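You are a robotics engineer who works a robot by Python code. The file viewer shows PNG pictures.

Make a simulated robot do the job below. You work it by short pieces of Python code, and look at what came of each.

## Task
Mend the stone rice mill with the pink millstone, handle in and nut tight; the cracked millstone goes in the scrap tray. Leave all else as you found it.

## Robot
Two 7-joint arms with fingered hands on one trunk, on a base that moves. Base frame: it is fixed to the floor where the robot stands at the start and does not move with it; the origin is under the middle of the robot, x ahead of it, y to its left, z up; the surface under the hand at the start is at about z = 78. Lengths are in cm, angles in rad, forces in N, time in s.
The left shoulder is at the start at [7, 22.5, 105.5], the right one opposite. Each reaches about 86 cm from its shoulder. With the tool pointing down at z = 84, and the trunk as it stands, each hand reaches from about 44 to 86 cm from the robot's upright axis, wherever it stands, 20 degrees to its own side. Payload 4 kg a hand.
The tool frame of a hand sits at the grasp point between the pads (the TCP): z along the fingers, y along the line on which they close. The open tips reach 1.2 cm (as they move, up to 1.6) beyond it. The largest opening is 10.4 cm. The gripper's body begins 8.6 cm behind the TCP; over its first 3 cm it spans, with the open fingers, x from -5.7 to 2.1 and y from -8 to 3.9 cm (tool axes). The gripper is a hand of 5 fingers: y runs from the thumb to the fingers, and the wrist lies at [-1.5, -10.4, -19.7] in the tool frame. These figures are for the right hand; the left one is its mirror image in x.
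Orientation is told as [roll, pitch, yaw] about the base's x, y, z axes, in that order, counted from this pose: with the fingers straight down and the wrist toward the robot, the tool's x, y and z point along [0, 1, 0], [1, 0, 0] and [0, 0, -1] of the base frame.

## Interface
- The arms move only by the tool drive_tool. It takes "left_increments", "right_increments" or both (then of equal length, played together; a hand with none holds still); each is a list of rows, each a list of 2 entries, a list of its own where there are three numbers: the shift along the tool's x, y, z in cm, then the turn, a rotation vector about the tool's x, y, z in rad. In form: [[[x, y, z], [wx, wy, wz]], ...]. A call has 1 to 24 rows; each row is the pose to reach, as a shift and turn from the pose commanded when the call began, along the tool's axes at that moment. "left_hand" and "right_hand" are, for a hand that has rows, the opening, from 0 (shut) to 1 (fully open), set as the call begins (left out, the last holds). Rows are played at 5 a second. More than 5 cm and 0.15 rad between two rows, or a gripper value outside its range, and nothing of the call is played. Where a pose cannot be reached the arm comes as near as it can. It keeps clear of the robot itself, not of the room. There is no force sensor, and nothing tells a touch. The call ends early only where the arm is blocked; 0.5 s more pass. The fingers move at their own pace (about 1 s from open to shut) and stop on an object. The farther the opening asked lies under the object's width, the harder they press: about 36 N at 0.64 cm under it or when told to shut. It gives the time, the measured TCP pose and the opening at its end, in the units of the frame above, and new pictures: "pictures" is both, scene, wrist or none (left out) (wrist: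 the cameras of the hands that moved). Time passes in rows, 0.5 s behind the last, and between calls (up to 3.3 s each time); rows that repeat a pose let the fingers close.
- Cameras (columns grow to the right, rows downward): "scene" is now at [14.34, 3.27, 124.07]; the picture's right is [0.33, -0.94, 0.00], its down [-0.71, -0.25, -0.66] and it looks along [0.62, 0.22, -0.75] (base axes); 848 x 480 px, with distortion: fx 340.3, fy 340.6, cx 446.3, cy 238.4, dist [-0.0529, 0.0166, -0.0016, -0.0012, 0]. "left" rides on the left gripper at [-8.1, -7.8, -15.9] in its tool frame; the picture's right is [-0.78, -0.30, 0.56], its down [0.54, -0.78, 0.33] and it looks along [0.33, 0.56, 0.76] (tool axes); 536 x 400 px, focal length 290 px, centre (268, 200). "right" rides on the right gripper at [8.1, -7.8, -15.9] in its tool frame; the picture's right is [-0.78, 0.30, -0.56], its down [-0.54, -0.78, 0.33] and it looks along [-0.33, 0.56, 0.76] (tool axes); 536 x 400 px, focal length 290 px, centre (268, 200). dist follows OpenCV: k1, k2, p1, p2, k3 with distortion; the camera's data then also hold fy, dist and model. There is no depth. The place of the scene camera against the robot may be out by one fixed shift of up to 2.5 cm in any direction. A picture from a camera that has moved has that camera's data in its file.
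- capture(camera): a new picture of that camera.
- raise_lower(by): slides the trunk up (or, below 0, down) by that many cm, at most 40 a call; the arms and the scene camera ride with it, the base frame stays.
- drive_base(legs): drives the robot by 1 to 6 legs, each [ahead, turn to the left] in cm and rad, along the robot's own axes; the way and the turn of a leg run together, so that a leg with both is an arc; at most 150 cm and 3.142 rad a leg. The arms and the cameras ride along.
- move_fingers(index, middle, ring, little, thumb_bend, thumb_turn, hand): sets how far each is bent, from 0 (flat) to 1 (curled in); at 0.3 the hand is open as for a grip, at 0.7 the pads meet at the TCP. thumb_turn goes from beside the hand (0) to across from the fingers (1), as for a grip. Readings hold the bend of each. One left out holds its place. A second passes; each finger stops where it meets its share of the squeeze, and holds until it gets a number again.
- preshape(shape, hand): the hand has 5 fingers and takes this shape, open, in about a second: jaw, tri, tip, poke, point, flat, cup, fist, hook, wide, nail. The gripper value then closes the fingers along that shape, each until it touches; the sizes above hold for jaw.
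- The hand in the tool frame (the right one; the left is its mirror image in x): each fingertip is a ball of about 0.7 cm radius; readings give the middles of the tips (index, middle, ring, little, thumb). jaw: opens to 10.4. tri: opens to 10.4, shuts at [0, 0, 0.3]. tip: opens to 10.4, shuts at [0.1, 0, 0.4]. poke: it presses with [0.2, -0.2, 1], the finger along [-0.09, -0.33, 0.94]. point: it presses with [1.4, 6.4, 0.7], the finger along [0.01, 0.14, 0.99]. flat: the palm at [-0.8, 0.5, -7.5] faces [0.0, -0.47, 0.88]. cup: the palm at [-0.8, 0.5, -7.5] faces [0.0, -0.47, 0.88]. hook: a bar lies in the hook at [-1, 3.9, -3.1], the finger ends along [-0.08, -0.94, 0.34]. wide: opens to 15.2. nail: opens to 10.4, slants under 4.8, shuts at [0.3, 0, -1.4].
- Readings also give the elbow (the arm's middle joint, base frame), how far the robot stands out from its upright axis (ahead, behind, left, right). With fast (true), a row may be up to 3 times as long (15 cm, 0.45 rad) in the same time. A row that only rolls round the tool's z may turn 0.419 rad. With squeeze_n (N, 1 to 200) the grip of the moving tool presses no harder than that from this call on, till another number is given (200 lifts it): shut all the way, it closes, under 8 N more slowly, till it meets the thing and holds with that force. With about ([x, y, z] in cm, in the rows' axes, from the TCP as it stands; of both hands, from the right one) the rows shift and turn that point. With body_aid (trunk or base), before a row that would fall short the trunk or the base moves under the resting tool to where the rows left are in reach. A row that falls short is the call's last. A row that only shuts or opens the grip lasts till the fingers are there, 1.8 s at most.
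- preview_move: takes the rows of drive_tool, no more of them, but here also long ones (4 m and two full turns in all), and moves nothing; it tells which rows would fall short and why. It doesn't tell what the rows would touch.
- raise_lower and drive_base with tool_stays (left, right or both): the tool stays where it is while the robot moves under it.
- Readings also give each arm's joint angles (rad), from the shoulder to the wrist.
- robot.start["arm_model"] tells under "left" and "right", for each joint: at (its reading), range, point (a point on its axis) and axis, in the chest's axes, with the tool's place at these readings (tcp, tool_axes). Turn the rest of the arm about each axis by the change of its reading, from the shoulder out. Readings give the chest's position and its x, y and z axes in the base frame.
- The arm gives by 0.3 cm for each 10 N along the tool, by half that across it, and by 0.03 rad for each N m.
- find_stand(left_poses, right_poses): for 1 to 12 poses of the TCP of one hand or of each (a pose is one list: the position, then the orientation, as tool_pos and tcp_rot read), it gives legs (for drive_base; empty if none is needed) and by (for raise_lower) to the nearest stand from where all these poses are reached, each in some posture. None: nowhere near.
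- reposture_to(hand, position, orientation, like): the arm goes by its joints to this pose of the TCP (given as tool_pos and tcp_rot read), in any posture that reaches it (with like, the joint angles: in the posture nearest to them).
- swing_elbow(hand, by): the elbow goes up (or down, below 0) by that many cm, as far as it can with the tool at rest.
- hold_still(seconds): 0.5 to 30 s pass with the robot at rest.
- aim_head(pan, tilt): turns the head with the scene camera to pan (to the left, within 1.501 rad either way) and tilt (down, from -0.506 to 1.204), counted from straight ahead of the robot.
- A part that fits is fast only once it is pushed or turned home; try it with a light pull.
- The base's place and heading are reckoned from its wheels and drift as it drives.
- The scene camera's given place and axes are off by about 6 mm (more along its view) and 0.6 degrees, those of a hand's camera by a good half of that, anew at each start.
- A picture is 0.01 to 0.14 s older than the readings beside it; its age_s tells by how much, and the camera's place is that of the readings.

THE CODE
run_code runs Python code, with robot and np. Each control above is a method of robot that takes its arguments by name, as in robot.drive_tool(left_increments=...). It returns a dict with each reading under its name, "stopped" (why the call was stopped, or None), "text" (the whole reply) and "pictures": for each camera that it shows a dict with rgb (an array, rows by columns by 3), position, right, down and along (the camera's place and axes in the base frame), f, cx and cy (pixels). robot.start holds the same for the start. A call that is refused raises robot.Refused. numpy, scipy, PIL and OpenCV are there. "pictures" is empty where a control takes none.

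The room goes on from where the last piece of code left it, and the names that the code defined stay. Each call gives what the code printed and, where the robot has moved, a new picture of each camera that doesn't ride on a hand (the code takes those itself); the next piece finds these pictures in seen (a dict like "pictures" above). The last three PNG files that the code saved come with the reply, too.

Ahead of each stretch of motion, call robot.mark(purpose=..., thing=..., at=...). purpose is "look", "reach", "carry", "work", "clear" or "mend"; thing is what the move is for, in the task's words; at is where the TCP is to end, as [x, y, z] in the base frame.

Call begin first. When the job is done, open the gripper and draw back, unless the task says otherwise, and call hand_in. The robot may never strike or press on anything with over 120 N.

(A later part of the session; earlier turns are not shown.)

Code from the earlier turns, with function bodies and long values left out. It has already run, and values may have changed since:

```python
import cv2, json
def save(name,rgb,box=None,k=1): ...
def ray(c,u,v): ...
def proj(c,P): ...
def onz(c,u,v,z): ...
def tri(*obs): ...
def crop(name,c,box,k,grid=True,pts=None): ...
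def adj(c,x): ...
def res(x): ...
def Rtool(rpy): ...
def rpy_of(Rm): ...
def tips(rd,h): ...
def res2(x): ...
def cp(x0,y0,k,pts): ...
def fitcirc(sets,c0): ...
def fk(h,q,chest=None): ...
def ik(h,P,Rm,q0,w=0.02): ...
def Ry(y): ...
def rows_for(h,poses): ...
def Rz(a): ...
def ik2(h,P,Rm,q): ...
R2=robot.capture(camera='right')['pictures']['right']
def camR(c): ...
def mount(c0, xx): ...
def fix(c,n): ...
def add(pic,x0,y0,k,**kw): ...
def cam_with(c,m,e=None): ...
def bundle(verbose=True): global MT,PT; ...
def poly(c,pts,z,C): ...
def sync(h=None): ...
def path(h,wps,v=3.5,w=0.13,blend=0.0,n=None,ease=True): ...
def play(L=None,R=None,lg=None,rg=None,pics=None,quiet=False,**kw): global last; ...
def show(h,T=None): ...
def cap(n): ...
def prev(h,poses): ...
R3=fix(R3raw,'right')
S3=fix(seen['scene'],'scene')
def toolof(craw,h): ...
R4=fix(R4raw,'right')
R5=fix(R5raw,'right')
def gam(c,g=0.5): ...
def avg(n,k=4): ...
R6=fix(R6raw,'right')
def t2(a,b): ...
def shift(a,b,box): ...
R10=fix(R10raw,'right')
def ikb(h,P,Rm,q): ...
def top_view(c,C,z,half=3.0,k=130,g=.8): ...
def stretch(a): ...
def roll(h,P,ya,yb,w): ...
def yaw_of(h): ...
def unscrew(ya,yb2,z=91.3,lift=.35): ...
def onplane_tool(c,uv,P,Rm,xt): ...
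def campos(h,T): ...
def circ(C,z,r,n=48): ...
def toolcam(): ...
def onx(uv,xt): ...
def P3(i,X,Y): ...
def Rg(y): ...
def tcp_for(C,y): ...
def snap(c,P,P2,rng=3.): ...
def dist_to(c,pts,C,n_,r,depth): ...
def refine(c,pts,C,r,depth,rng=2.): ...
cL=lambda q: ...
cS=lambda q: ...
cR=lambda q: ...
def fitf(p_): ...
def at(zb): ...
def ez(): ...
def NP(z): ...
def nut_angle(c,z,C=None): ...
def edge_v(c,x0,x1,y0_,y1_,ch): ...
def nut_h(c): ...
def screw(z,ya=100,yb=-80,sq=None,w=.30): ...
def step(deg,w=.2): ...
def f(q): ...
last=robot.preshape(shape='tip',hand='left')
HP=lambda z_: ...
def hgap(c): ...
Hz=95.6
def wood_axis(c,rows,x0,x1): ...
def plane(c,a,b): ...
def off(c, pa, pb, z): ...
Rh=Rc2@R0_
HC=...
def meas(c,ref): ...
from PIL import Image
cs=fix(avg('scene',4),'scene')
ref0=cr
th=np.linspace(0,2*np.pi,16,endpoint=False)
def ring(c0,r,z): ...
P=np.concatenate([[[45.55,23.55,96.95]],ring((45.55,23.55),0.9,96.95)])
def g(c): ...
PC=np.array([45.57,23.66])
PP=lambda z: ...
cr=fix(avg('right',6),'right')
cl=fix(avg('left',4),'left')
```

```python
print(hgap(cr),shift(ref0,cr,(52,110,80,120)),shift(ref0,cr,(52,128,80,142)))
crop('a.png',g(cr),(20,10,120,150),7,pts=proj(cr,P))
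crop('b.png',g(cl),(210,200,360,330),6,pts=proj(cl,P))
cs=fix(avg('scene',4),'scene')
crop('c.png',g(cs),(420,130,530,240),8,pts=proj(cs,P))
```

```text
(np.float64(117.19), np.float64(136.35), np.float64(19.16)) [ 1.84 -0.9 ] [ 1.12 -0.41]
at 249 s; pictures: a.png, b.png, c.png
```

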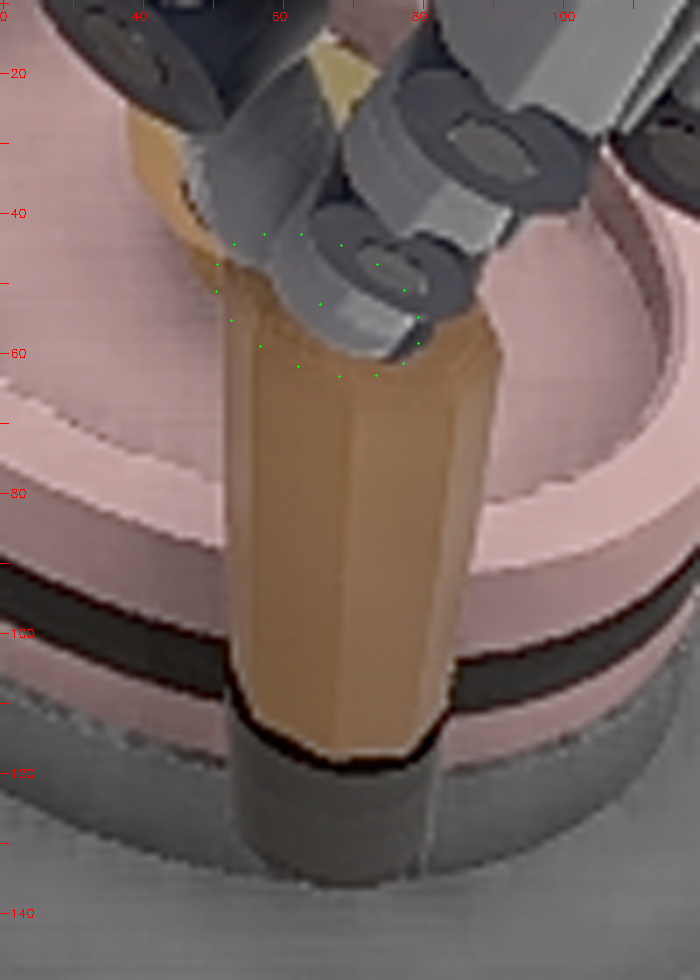

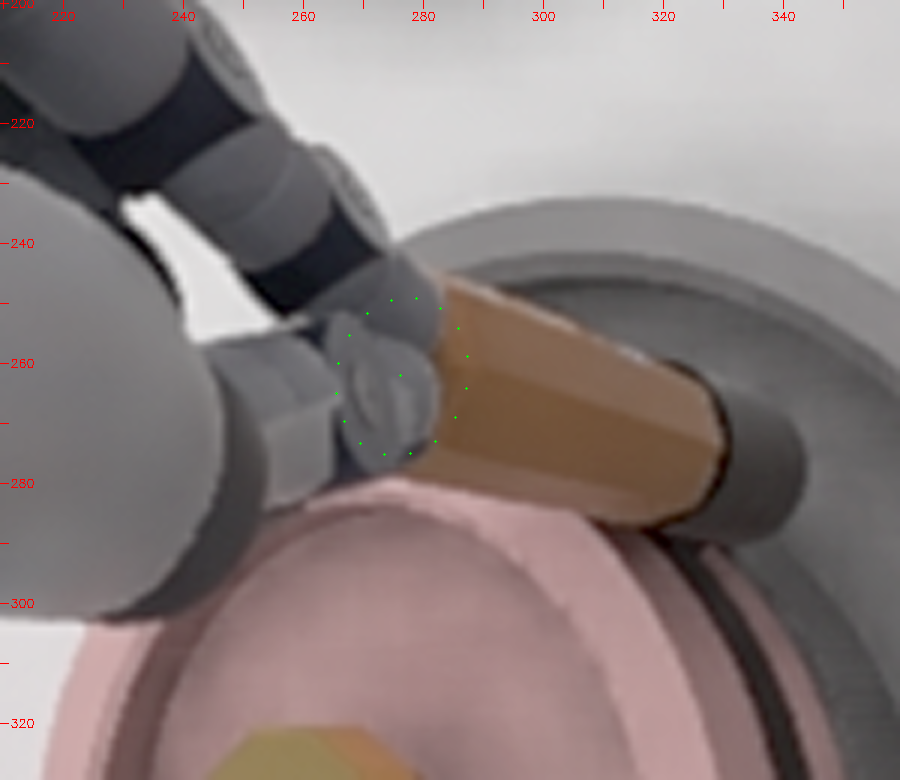

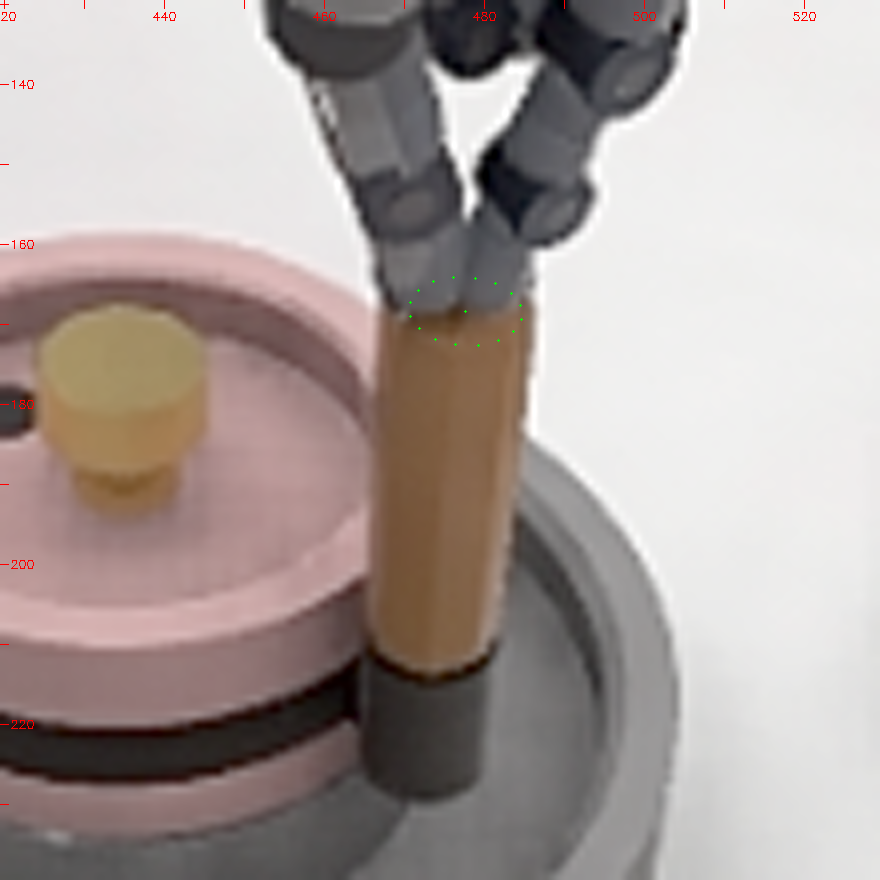

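```python
robot.mark(purpose="work",thing="handle",at=[45.72,23.88,96.55])
play(L=[(np.array(p),Rh) for p in ([45.65,23.77,96.88],[45.72,23.88,96.55])])
print(tips(last,'left')[[0,4]].round(2))
cr=fix(avg('right',6),'right'); cl=fix(avg('left',4),'left'); cs=fix(avg('scene',4),'scene')
print(hgap(cr),shift(ref0,cr,(52,110,80,120)),shift(ref0,cr,(52,128,80,142)))
crop('a.png',g(cr),(20,10,120,150),7,pts=proj(cr,P))
crop('b.png',g(cl),(210,200,360,330),6,pts=proj(cl,P))
crop('c.png',g(cs),(420,130,530,240),8,pts=proj(cs,P))
```

```text
left t 249.9 pos [45.53, 23.82, 97.45] err [-0.19 -0.06  0.9 ] rot [0.005, 0.007, -0.549] rerr [ 0.    -0.012  0.   ] w 0.0 q [ 2.13  0.77 -1.9   1.92  1.79 -0.9   0.28]
   tips [[-0.54, -0.77, 0.06], [0.88, -0.22, -5.27], [2.54, -0.6, -6.19], [3.63, -0.69, -6.73], [0.7, 0.47, 0.01]] bend [0.74, 0.97, 1.0, 1.0, 0.7, 1.0]
[[44.59 23.76 97.39]
 [46.3  24.17 97.44]]
Traceback (most recent call last):
  File "code89", line 5, in <module>
    print(hgap(cr),shift(ref0,cr,(52,110,80,120)),shift(ref0,cr,(52,128,80,142)))
                   ~~~~~^^^^^^^^^^^^^^^^^^^^^^^^^
  File "code25", line 7, in shift
    Wm=np.eye(2,3,dtype=np.float32); cv2.findTransformECC(g(a),g(b),Wm,cv2.MOTION_TRANSLATION,(3,200,1e-6),None,1); return Wm[:,2].round(2)
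                                     ~~~~~~~~~~~~~~~~~~~~^^^^^^^^^^^^^^^^^^^^^^^^^^^^^^^^^^^^^^^^^^^^^^^^^^^^^^^^^
cv2.error: OpenCV(4.12.0) /io/opencv/modules/video/src/ecc.cpp:589: error: (-7:Iterations do not converge) The algorithm stopped before its convergence. The correlation is going to be minimized. Images may be uncorrelated or non-overlapped in function 'findTransformECC'
at 257 s; pictures: scene
```

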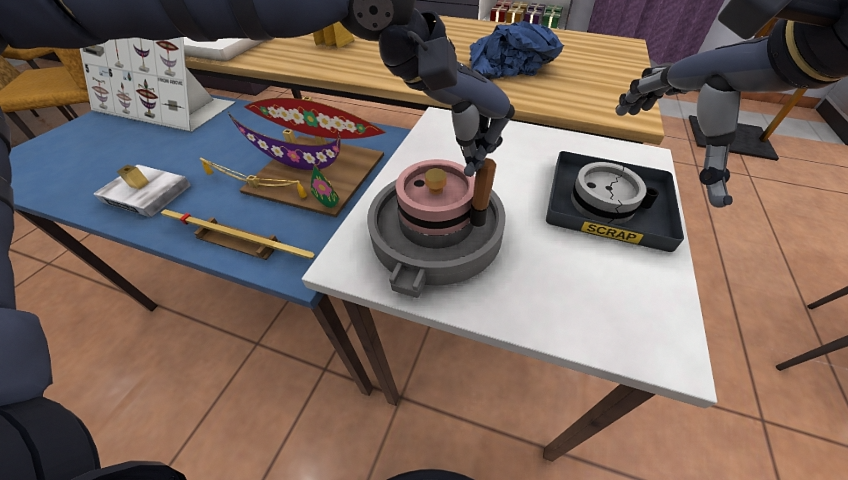

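```python
cr=fix(avg('right',6),'right'); cl=fix(avg('left',4),'left'); cs=fix(avg('scene',4),'scene')
crop('a.png',g(cr),(0,0,180,180),5,pts=proj(cr,P))
crop('b.png',g(cl),(180,170,400,400),4,pts=proj(cl,P))
crop('c.png',g(cs),(360,110,530,300),5,pts=proj(cs,P))
r=robot.capture(camera='left'); print(r['text'][:900])
```

```text
taken
at 267 s; pictures: a.png, b.png, c.png
```

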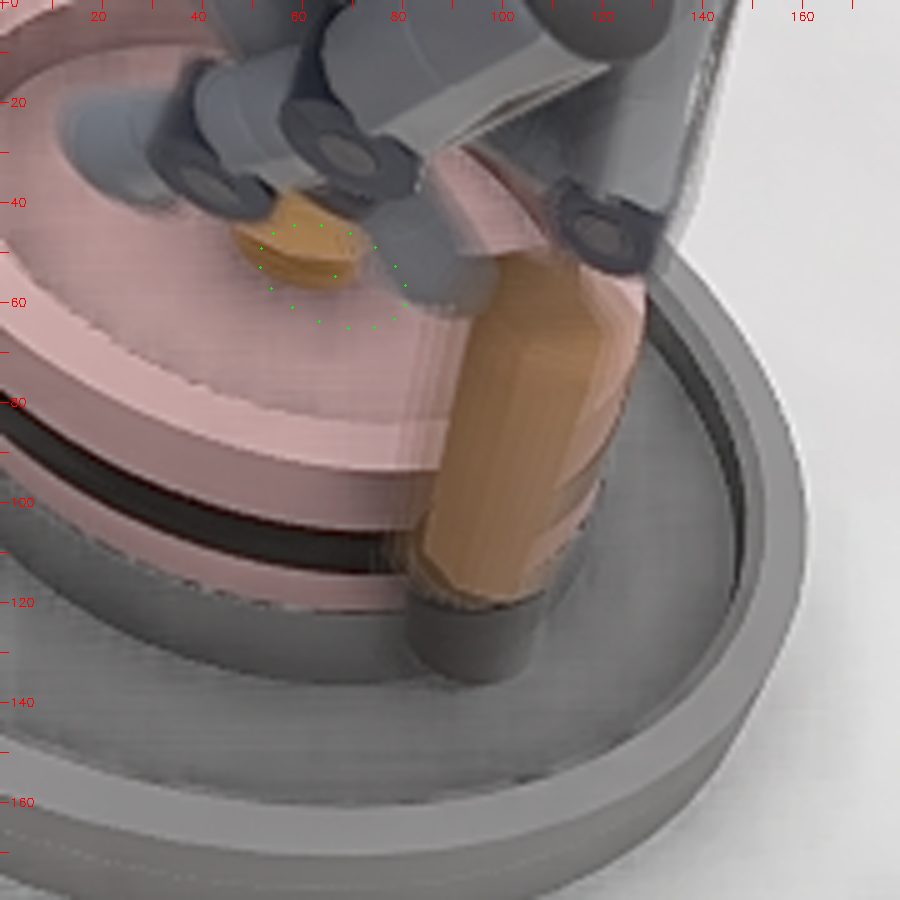

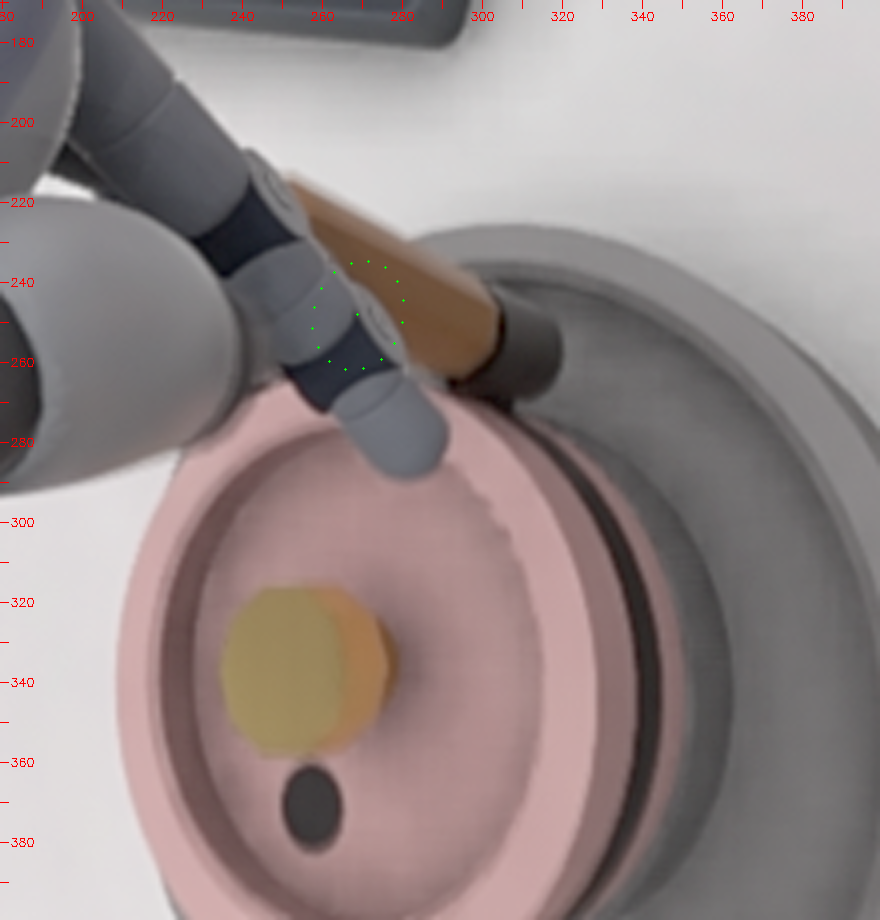

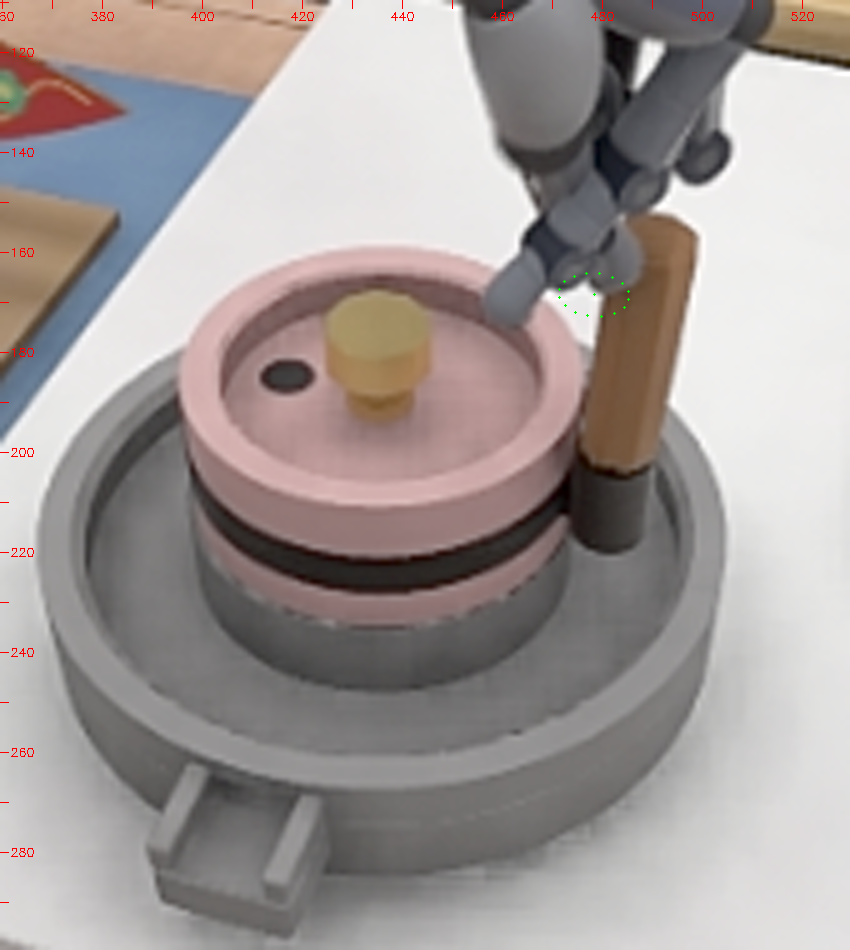

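```python
robot.mark(purpose="clear",thing="handle",at=[44.6,24.6,101.5])
play(L=[(np.array([45.5,24.05,97.8]),Rh),(np.array([45.2,24.25,99.3]),Rh)],lg=0.12,quiet=True)
play(L=path('left',[([44.6,24.6,101.5],Rh)],v=2.0),lg=1.0)
cr=fix(avg('right',4),'right'); cl=fix(avg('left',4),'left'); cs=fix(avg('scene',4),'scene')
crop('a.png',g(cr),(0,0,180,180),5)
crop('b.png',g(cl),(180,170,400,400),4)
crop('c.png',g(cs),(360,110,530,300),5)
print(nut_angle(cl,91.7))
```

```text
left t 268.9 pos [44.57, 24.58, 101.41] err [-0.03 -0.02 -0.09] rot [0.0, 0.019, -0.55] rerr [ 0.002  0.001 -0.001] w 9.13 q [ 2.18  0.8  -1.83  1.89  1.88 -1.01  0.24]
   tips [[-0.04, 5.89, 0.22], [0.92, -0.38, -4.74], [2.56, -0.72, -5.58], [3.61, -0.76, -6.16], [-0.04, -6.06, 0.08]] bend [0.3, 0.93, 0.95, 0.96, 0.35, 0.98]
(array([47.32, 30.43]), 29.6, np.float64(0.45), np.float64(0.223))
at 269 s; pictures: scene, a.png, b.png, c.png
```

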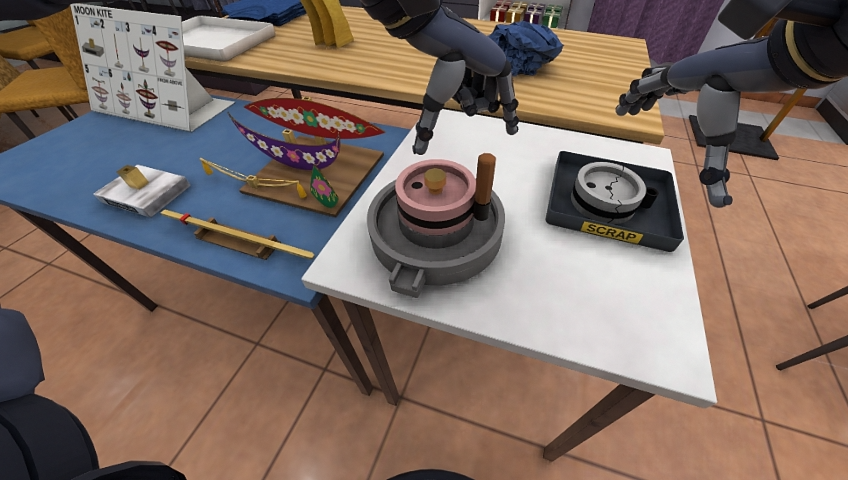

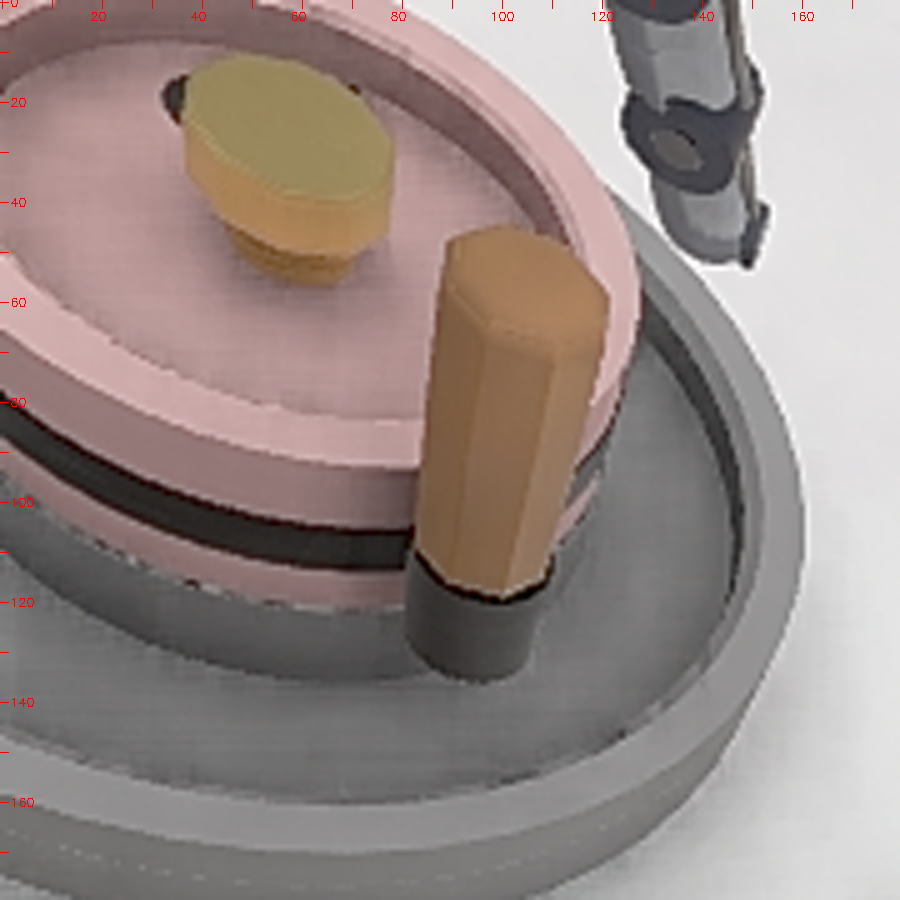

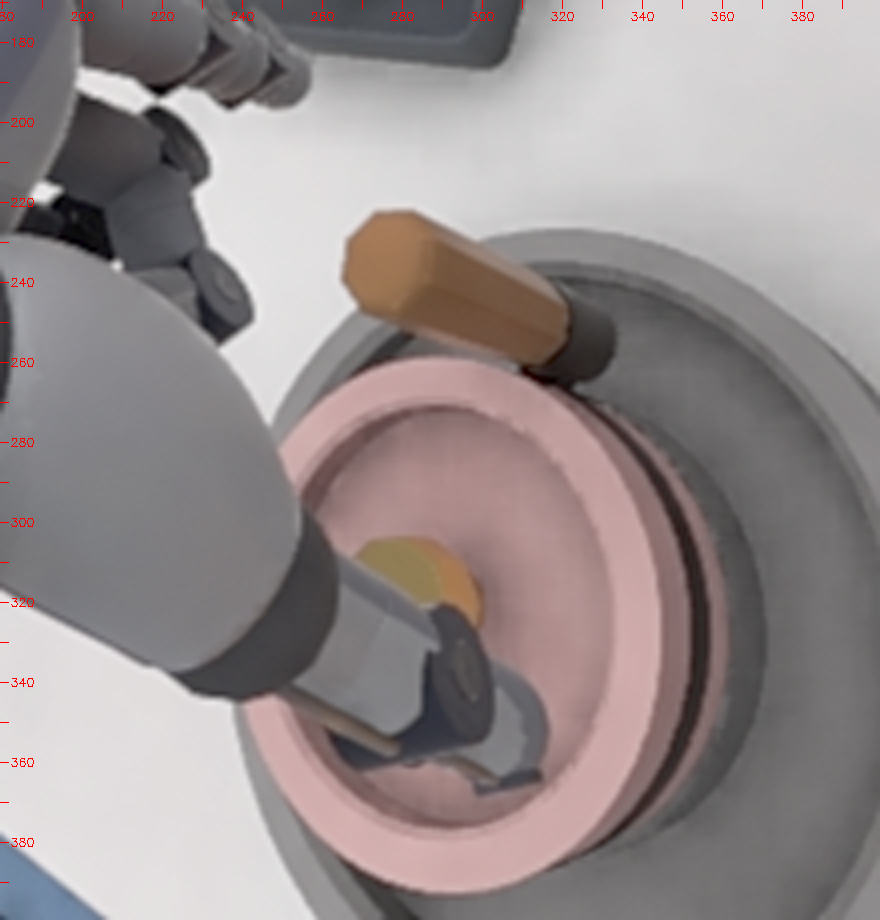

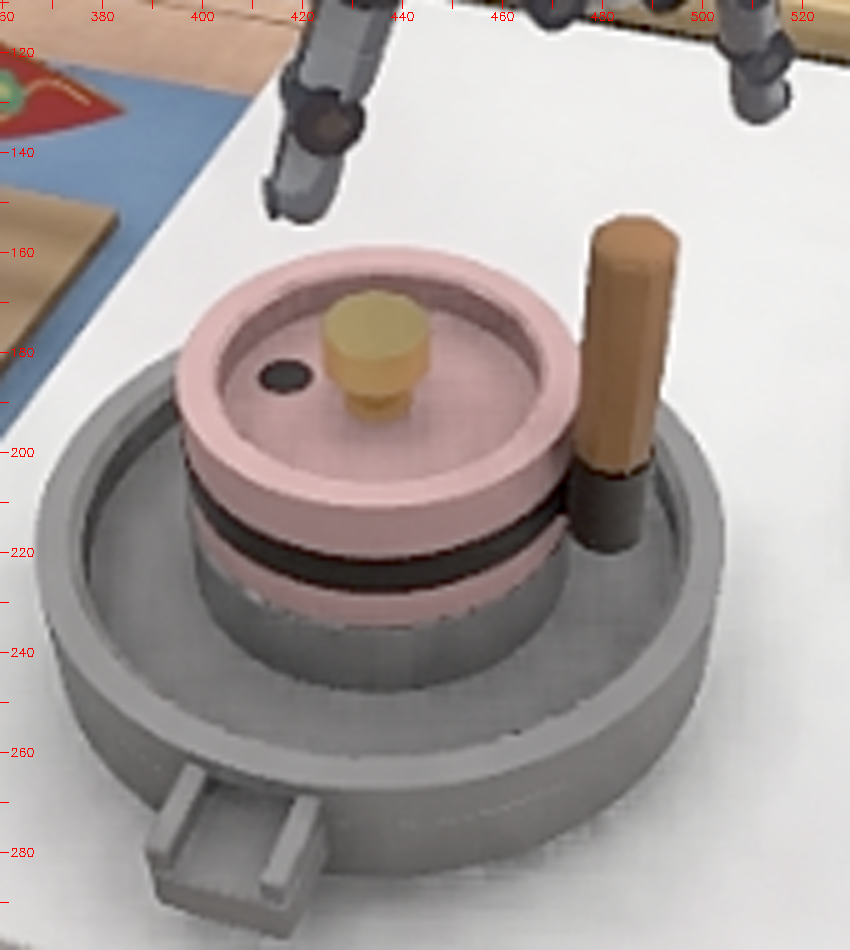

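```python
cr=fix(avg('right',8),'right'); cl=fix(avg('left',6),'left'); cs=fix(avg('scene',6),'scene')
def big(c,box,k):
    x0,y0,x1,y1=box; a=c['rgb'][y0:y1,x0:x1].astype(np.float32); a=cv2.resize(a,None,fx=k,fy=k,interpolation=cv2.INTER_CUBIC)
    return np.clip((a-40)*2.0,0,255).astype(np.uint8)
Image.fromarray(np.concatenate([big(ref0,(28,2,90,62),10),big(cr,(28,2,90,62),10)],1)).save('a.png')
print('nut shift',shift(ref0,cr,(34,8,82,36)))
T=tri([cr,cl,cs],[(104.3,55.5),(276.5,233.5),(486.3,157.5)]) if False else None
```

```text
nut shift [3.57 2.34]
at 269 s; pictures: a.png
```

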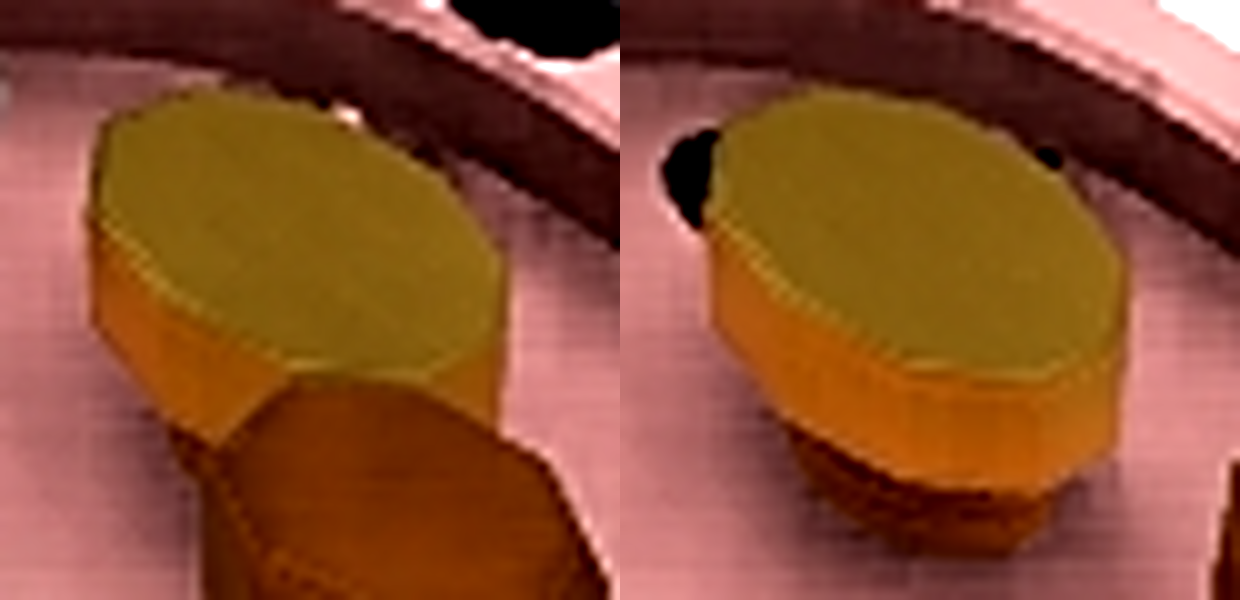

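```python
T,res=tri((cr,104.3,55.5),(cl,276.3,233.5),(cs,486.3,157.7)); print(T,res, np.hypot(T[0]-46.5,T[1]-31.33))
def ringn(c0,r,z,n=24):
    t=np.linspace(0,2*np.pi,n,endpoint=False); return np.stack([c0[0]+r*np.cos(t),c0[1]+r*np.sin(t),np.full(n,z)],1)
Q=np.concatenate([ringn(T,1.15,96.9),ringn(T,1.25,88.0)])
crop('a.png',g(cr),(60,30,140,150),8,pts=proj(cr,Q))
crop('b.png',g(cl),(250,205,350,285),9,pts=proj(cl,Q))
crop('c.png',g(cs),(440,140,520,230),9,pts=proj(cs,Q))
```

```text
[47.98 23.66 97.1 ] [0.05, 0.07, 0.11] 7.811485134083017
at 269 s; pictures: a.png, b.png, c.png
```

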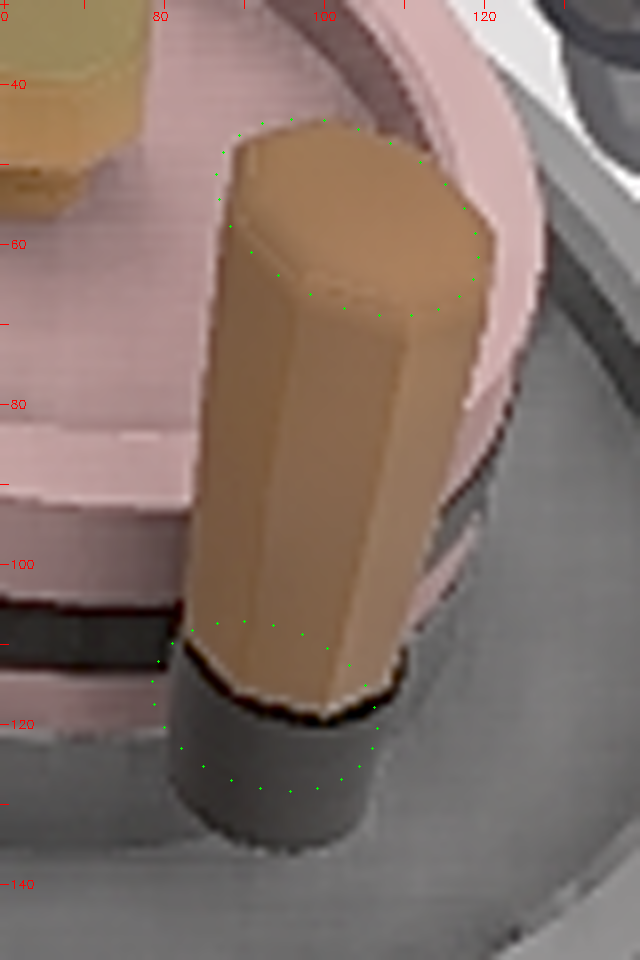

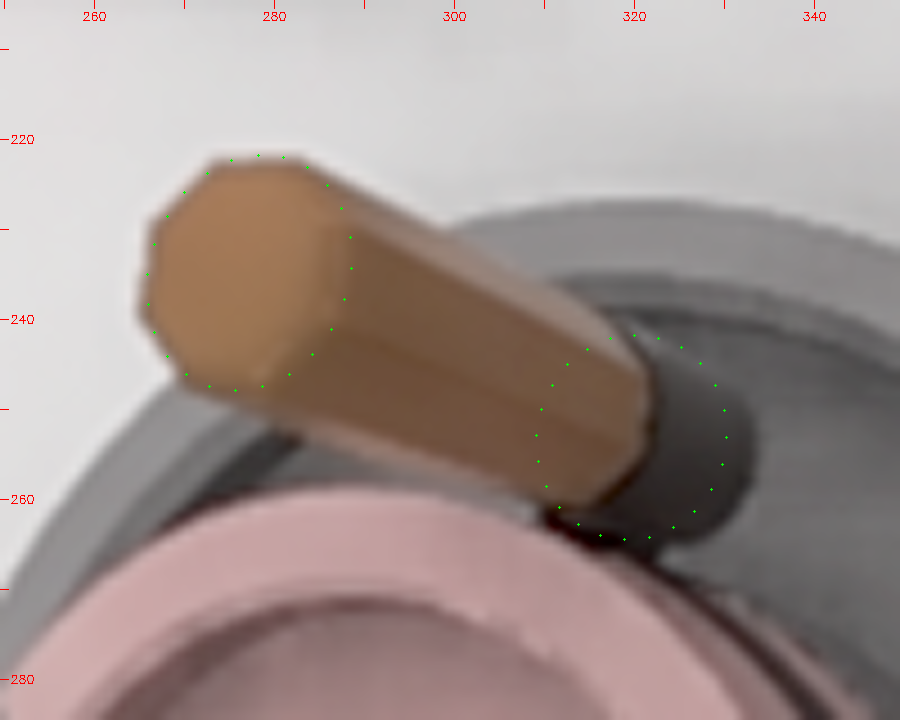

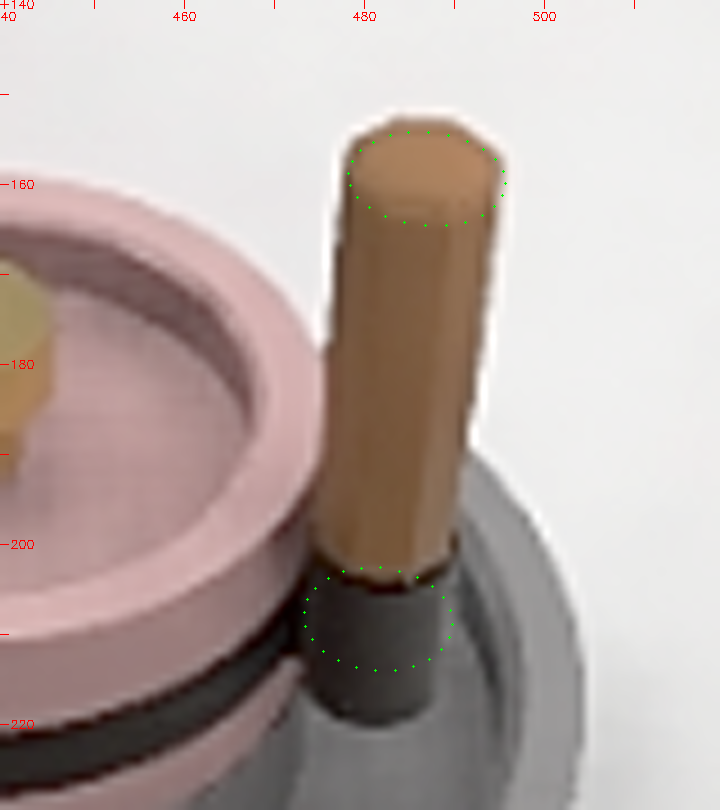

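```python
import os,time
for k,v in list(globals().items()):
    if isinstance(v,dict) and 'rgb' in v: print(k,np.asarray(v['rgb']).shape,np.round(v['position'],1))
fs=sorted([f for f in os.listdir('.') if f.endswith('.png')],key=os.path.getmtime); print(os.getcwd(),[(f,int(time.time()-os.path.getmtime(f))) for f in fs])
print(robot.start['pictures'].keys())
```

```text
p (480, 848, 3) [ 14.3   3.3 124.1]
c (480, 848, 3) [ 12.7   7.4 124.2]
S0 (480, 848, 3) [ 14.3   3.3 124.1]
L0 (400, 536, 3) [ 31.9  34.  124.5]
R0 (400, 536, 3) [ 43.1   9.1 122. ]
S1 (480, 848, 3) [ 15.9   1.6 123.5]
L1 (400, 536, 3) [ 31.9  34.1 124.5]
R1 (400, 536, 3) [ 43.    9.1 122.2]
S2 (480, 848, 3) [ 12.7   7.4 124.1]
L2 (400, 536, 3) [ 20.2  41.9 124.5]
R2 (400, 536, 3) [ 38.3  21.5 121.9]
R3 (400, 536, 3) [ 37.6  25.5 114.9]
R3raw (400, 536, 3) [ 37.7  25.4 114.6]
S3 (480, 848, 3) [ 14.5   6.3 123.6]
R4raw (400, 536, 3) [ 37.7  25.5 110.4]
R4 (400, 536, 3) [ 37.5  25.3 110.7]
R5raw (400, 536, 3) [ 37.7  25.5 111.7]
R5 (400, 536, 3) [ 37.6  25.3 112. ]
R6raw (400, 536, 3) [4.630e+01 1.000e-01 1.075e+02]
R6 (400, 536, 3) [ 46.2  -0.  107.9]
S6 (480, 848, 3) [ 14.5   6.2 123.7]
R7raw (400, 536, 3) [ 46.    0.3 105.4]
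R7 (400, 536, 3) [4.590e+01 1.000e-01 1.057e+02]
S7 (480, 848, 3) [ 14.5   6.2 123.7]
R8raw (400, 536, 3) [ 46.    0.2 103.2]
R8 (400, 536, 3) [4.590e+01 1.000e-01 1.036e+02]
S8 (480, 848, 3) [ 14.4   6.2 123.7]
R9raw (400, 536, 3) [ 46.1   0.5 103.8]
R9 (400, 536, 3) [ 45.9   0.4 104.1]
S9 (480, 848, 3) [ 14.5   6.3 123.7]
Lx (400, 536, 3) [ 36.9  24.9 107.1]
R10raw (400, 536, 3) [ 44.3   3.7 113.7]
R10 (400, 536, 3) [ 44.2   3.6 114. ]
S10 (480, 848, 3) [ 14.5   6.2 123.7]
L11raw (400, 536, 3) [ 36.5  36.6 112.3]
L11 (400, 536, 3) [ 36.2  36.5 112.3]
S11 (480, 848, 3) [ 14.5   6.2 123.8]
La (400, 536, 3) [ 36.2  36.1 107.1]
Lb (400, 536, 3) [ 35.2  29.3 107. ]
Sb (480, 848, 3) [ 14.5   6.2 123.7]
Lc (400, 536, 3) [ 56.8  26.  107.2]
Sc (480, 848, 3) [ 14.6   6.  123.8]
Ld (400, 536, 3) [ 56.5  26.  107.2]
Sd (480, 848, 3) [ 14.4   6.2 123.8]
Le (400, 536, 3) [ 36.7  37.3 107.1]
Lf (400, 536, 3) [ 36.7  37.2 107.2]
Lg (400, 536, 3) [ 56.2  25.3 107.2]
Sg (480, 848, 3) [ 14.6   6.2 123.7]
Lh (400, 536, 3) [ 56.2  25.3 107.4]
Sh (480, 848, 3) [ 14.7   6.2 123.7]
Li (400, 536, 3) [ 56.1  25.1 107.7]
Si (480, 848, 3) [ 14.6   6.3 123.7]
Lnut (400, 536, 3) [ 56.1  25.1 107.7]
Lj (400, 536, 3) [ 56.1  25.  111. ]
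Sj (480, 848, 3) [ 14.6   6.2 123.7]
R12 (400, 536, 3) [ 44.2   3.4 114. ]
R13raw (400, 536, 3) [ 38.3  39.6 110.6]
R13 (400, 536, 3) [ 38.1  39.5 111. ]
L13 (400, 536, 3) [ 40.7  52.  114.9]
R14raw (400, 536, 3) [ 38.2  39.5 103.6]
R14 (400, 536, 3) [ 38.   39.4 103.9]
L14 (400, 536, 3) [ 40.6  52.  114.9]
R15raw (400, 536, 3) [ 38.3  39.6 104.7]
R15 (400, 536, 3) [ 38.1  39.5 105.1]
L15 (400, 536, 3) [ 40.7  52.  114.8]
R16raw (400, 536, 3) [ 38.7  39.6 106.9]
R16 (400, 536, 3) [ 38.5  39.5 107.2]
L16 (400, 536, 3) [ 40.7  51.9 114.8]
R17raw (400, 536, 3) [ 38.4  39.4 111.4]
R17 (400, 536, 3) [ 38.2  39.4 111.7]
L17raw (400, 536, 3) [ 40.8  52.2 114.7]
L17 (400, 536, 3) [ 40.6  52.  114.7]
cs (480, 848, 3) [ 14.6   6.2 123.7]
R18raw (400, 536, 3) [ 64.1  17.3 103.2]
R18 (400, 536, 3) [ 63.9  17.2 103.6]
S18 (480, 848, 3) [ 14.8   6.2 123.6]
R19 (400, 536, 3) [63.6 17.3 98.6]
S19 (480, 848, 3) [ 14.7   6.2 123.6]
L19 (400, 536, 3) [ 40.7  51.9 114.9]
R20raw (400, 536, 3) [ 39.6   0.8 102.2]
R20 (400, 536, 3) [ 39.5   0.6 102.6]
S20 (480, 848, 3) [ 14.6   6.2 123.6]
R21raw (400, 536, 3) [40.2  0.5 97.7]
R21 (400, 536, 3) [40.1  0.3 98.1]
S21 (480, 848, 3) [ 14.6   6.2 123.5]
R22 (400, 536, 3) [ 40.4   0.3 100.2]
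R23raw (400, 536, 3) [ 38.3  39.4 111.2]
R23 (400, 536, 3) [ 38.1  39.3 111.6]
L23raw (400, 536, 3) [ 40.9  52.  114.8]
L23 (400, 536, 3) [ 40.8  51.9 114.9]
S23 (480, 848, 3) [ 14.7   6.3 123.8]
cc (400, 536, 3) [ 38.2  39.2 111.5]
R24 (400, 536, 3) [ 38.1  40.1 107.2]
L24 (400, 536, 3) [ 40.8  51.9 114.9]
S24 (480, 848, 3) [ 14.7   6.3 123.8]
R25 (400, 536, 3) [ 38.1  40.  104.7]
L25 (400, 536, 3) [ 40.7  51.9 114.9]
S25 (480, 848, 3) [ 14.6   6.2 123.8]
L26 (400, 536, 3) [ 56.   24.8 111. ]
S26 (480, 848, 3) [ 14.6   6.2 123.7]
Rr26 (400, 536, 3) [ 41.6   4.8 118. ]
L27 (400, 536, 3) [ 56.1  24.9 107.4]
S27 (480, 848, 3) [ 14.5   6.2 123.7]
L28 (400, 536, 3) [ 36.9  37.4 107.6]
S28 (480, 848, 3) [ 14.5   6.2 123.8]
R28 (400, 536, 3) [ 41.6   4.7 118.1]
Sx (480, 848, 3) [ 14.5   6.2 123.6]
Lq (400, 536, 3) [ 43.2  20.2 106.9]
Lprev (400, 536, 3) [ 40.1  21.9 107. ]
Lt (400, 536, 3) [ 37.   25.  107.2]
L30raw (400, 536, 3) [ 34.7  20.7 115.5]
L30 (400, 536, 3) [ 34.6  20.5 115.6]
S30 (480, 848, 3) [ 14.6   6.2 123.6]
L31 (400, 536, 3) [ 34.5  20.4 111.8]
S31 (480, 848, 3) [ 14.6   6.2 123.6]
R31 (400, 536, 3) [ 41.6   4.8 118. ]
R32 (400, 536, 3) [ 41.5   4.7 118. ]
L33 (400, 536, 3) [ 34.6  20.4 111.9]
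S33 (480, 848, 3) [ 14.6   6.2 123.7]
R33 (400, 536, 3) [ 41.7   4.7 118.1]
L34 (400, 536, 3) [ 34.4  20.4 115.1]
S34 (480, 848, 3) [ 14.6   6.2 123.7]
R34 (400, 536, 3) [ 41.7   4.7 118.1]
R35 (400, 536, 3) [ 41.5   4.5 118.1]
L36 (400, 536, 3) [ 34.3  19.8 112. ]
S36 (480, 848, 3) [ 14.6   6.  123.8]
R36 (400, 536, 3) [ 41.6   4.6 118.1]
L37 (400, 536, 3) [ 34.4  20.4 114.6]
S37 (480, 848, 3) [ 14.6   6.2 123.8]
R37 (400, 536, 3) [ 41.6   4.8 118. ]
L38 (400, 536, 3) [ 34.6  20.5 111.4]
R38 (400, 536, 3) [ 41.6   4.8 118. ]
R39 (400, 536, 3) [ 41.6   4.8 118. ]
L40 (400, 536, 3) [ 34.4  20.5 114.9]
S40 (480, 848, 3) [ 14.6   6.2 123.7]
R40 (400, 536, 3) [ 41.6   4.8 118. ]
R41 (400, 536, 3) [ 41.6   4.6 118.1]
R42 (400, 536, 3) [ 41.7   4.6 118.1]
Ra (400, 536, 3) [ 41.4   4.6 118. ]
Rb (400, 536, 3) [ 41.6   4.8 118. ]
cr (400, 536, 3) [ 41.6   4.8 118.1]
cl (400, 536, 3) [ 33.8  21.4 117.6]
ref0 (400, 536, 3) [ 41.6   4.8 118. ]
/workdir/runs/start0 [('l0.png', 1352), ('a0.png', 1351), ('l.png', 544), ('r.png', 419), ('now_left.png', 387), ('now_right.png', 385), ('now_scene.png', 383), ('a.png', 40), ('b.png', 40), ('c.png', 39)]
dict_keys(['scene', 'right', 'left'])
at 269 s; pictures: none, as the robot has not moved
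```

```python
def gb(c,box,k):
    x0,y0,x1,y1=box; a=(255*(np.asarray(c['rgb'])[y0:y1,x0:x1]/255.)**0.6).astype(np.uint8); return cv2.resize(a,None,fx=k,fy=k,interpolation=cv2.INTER_CUBIC)
Image.fromarray(np.concatenate([np.concatenate([gb(c,(0,0,536,400),1) for c in row],1) for row in ((R2,R3,R4),(R5,R6,R10))],0)).save('a.png')
Image.fromarray(np.concatenate([gb(S3,(360,110,530,300),5),gb(cs,(360,110,530,300),5)],1)).save('b.png')
```

```text
at 269 s; pictures: a.png, b.png
```

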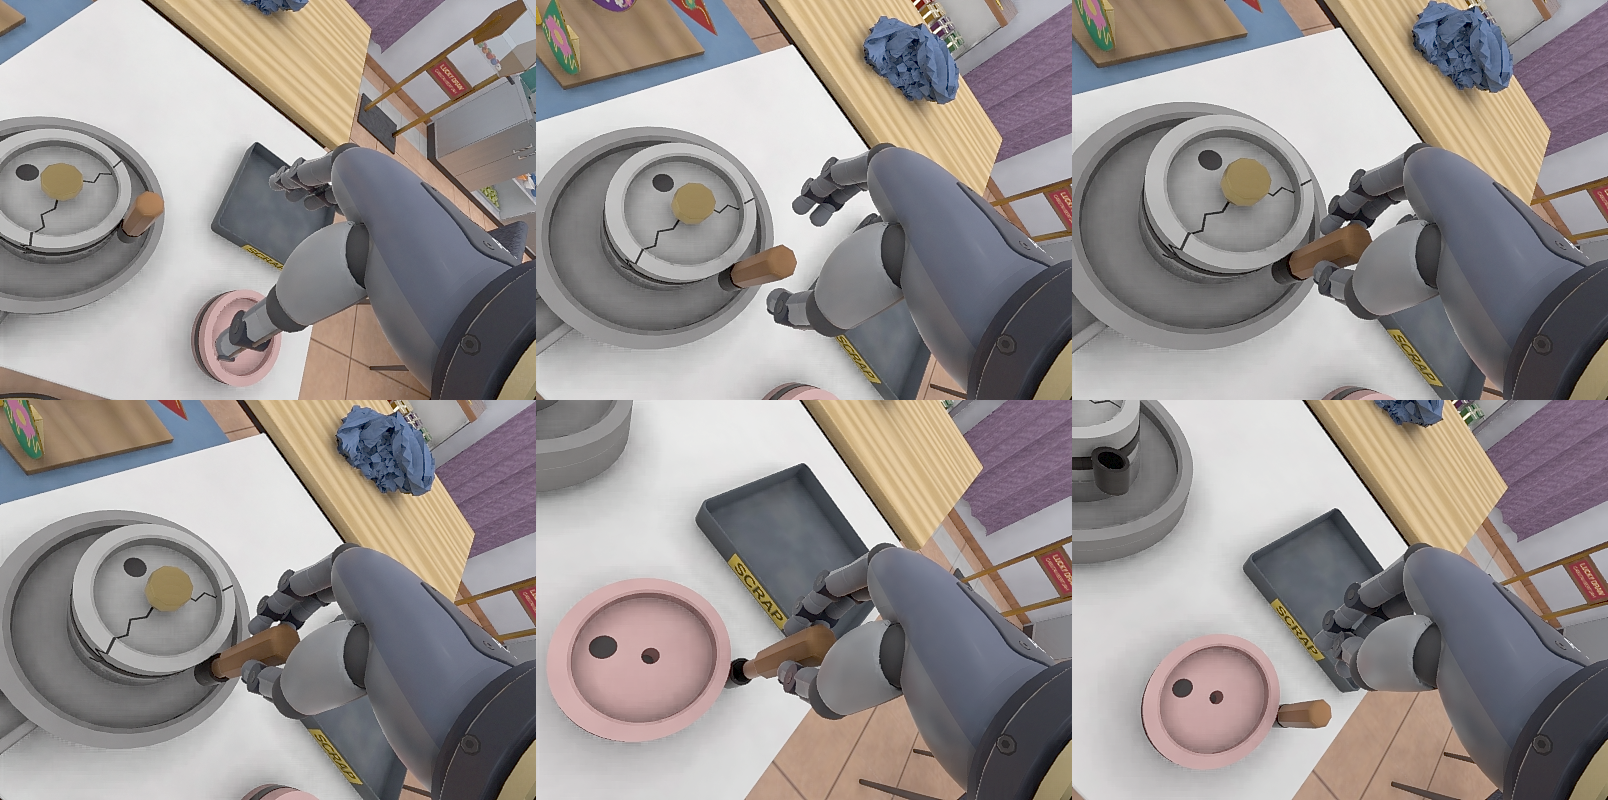

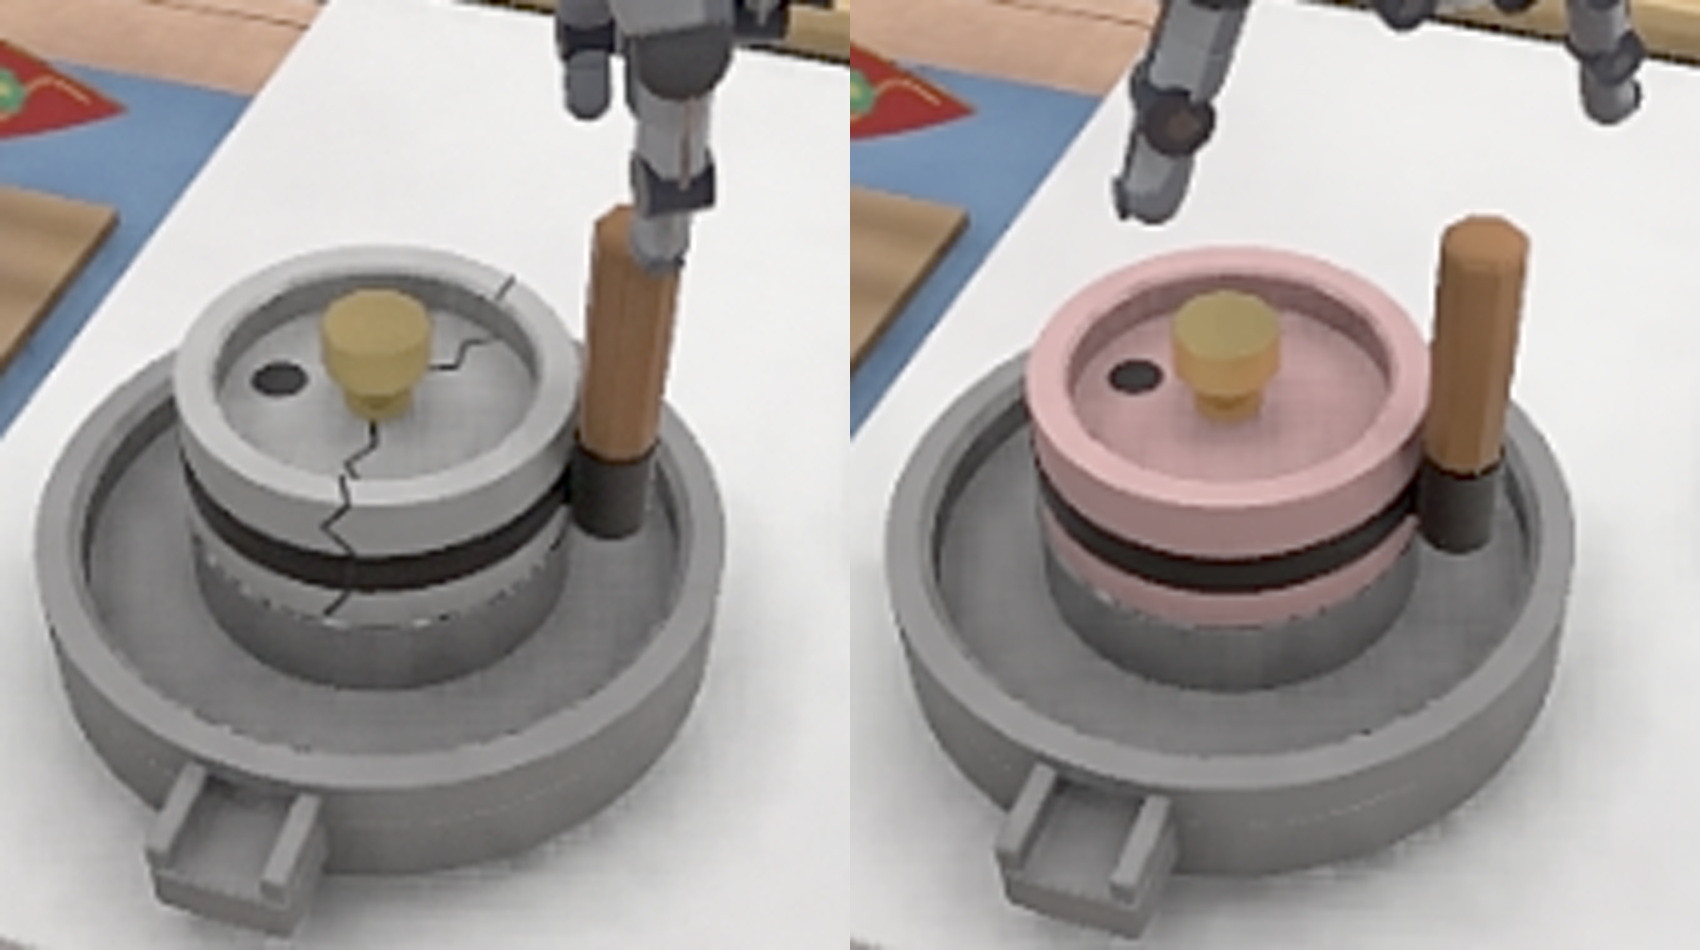

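```python
wp=path('left',[([42.0,30.0,110.0],Rh)],v=3.5)
print(prev('left',wp))
robot.mark(purpose="clear",thing="stone rice mill",at=[42.0,30.0,110.0])
play(L=wp,lg=1.0)
cr=fix(avg('right',4),'right'); cl=fix(avg('left',4),'left'); cs=fix(avg('scene',4),'scene')
print(nut_angle(cl,91.7))
Image.fromarray(np.concatenate([gb(cl,(0,0,536,400),1.5),gb(cr,(0,0,536,400),1.5)],1)).save('a.png')
Image.fromarray(np.concatenate([gb(S3,(0,0,848,400),1.5),gb(cs,(0,0,848,400),1.5)],0)).save('b.png')
```

```text
every row is in reach
left fingertips at the last pose, as now bent (base frame): [[47.0, 26.8, 109.7], [42.3, 30.9, 114.7], [42.8, 32.5, 115.5], [43.3, 33.4, 116.2], [36.9, 33.1, 110.0]]
None
left t 270.1 pos [41.94, 30.05, 110.16] err [-0.06  0.05  0.16] rot [-0.002, 0.017, -0.55] rerr [-0.     0.001 -0.001] w 10.41 q [ 2.3   0.88 -1.75  1.76  2.07 -1.23  0.06]
   tips [[-0.04, 5.89, 0.22], [0.92, -0.38, -4.74], [2.56, -0.72, -5.58], [3.61, -0.76, -6.16], [0.0, -5.96, 0.16]] bend [0.3, 0.93, 0.95, 0.96, 0.3, 0.97]
(array([46.32, 31.33]), 21.0, np.float64(1.53), np.float64(0.033))
at 270 s; pictures: scene, a.png, b.png
```

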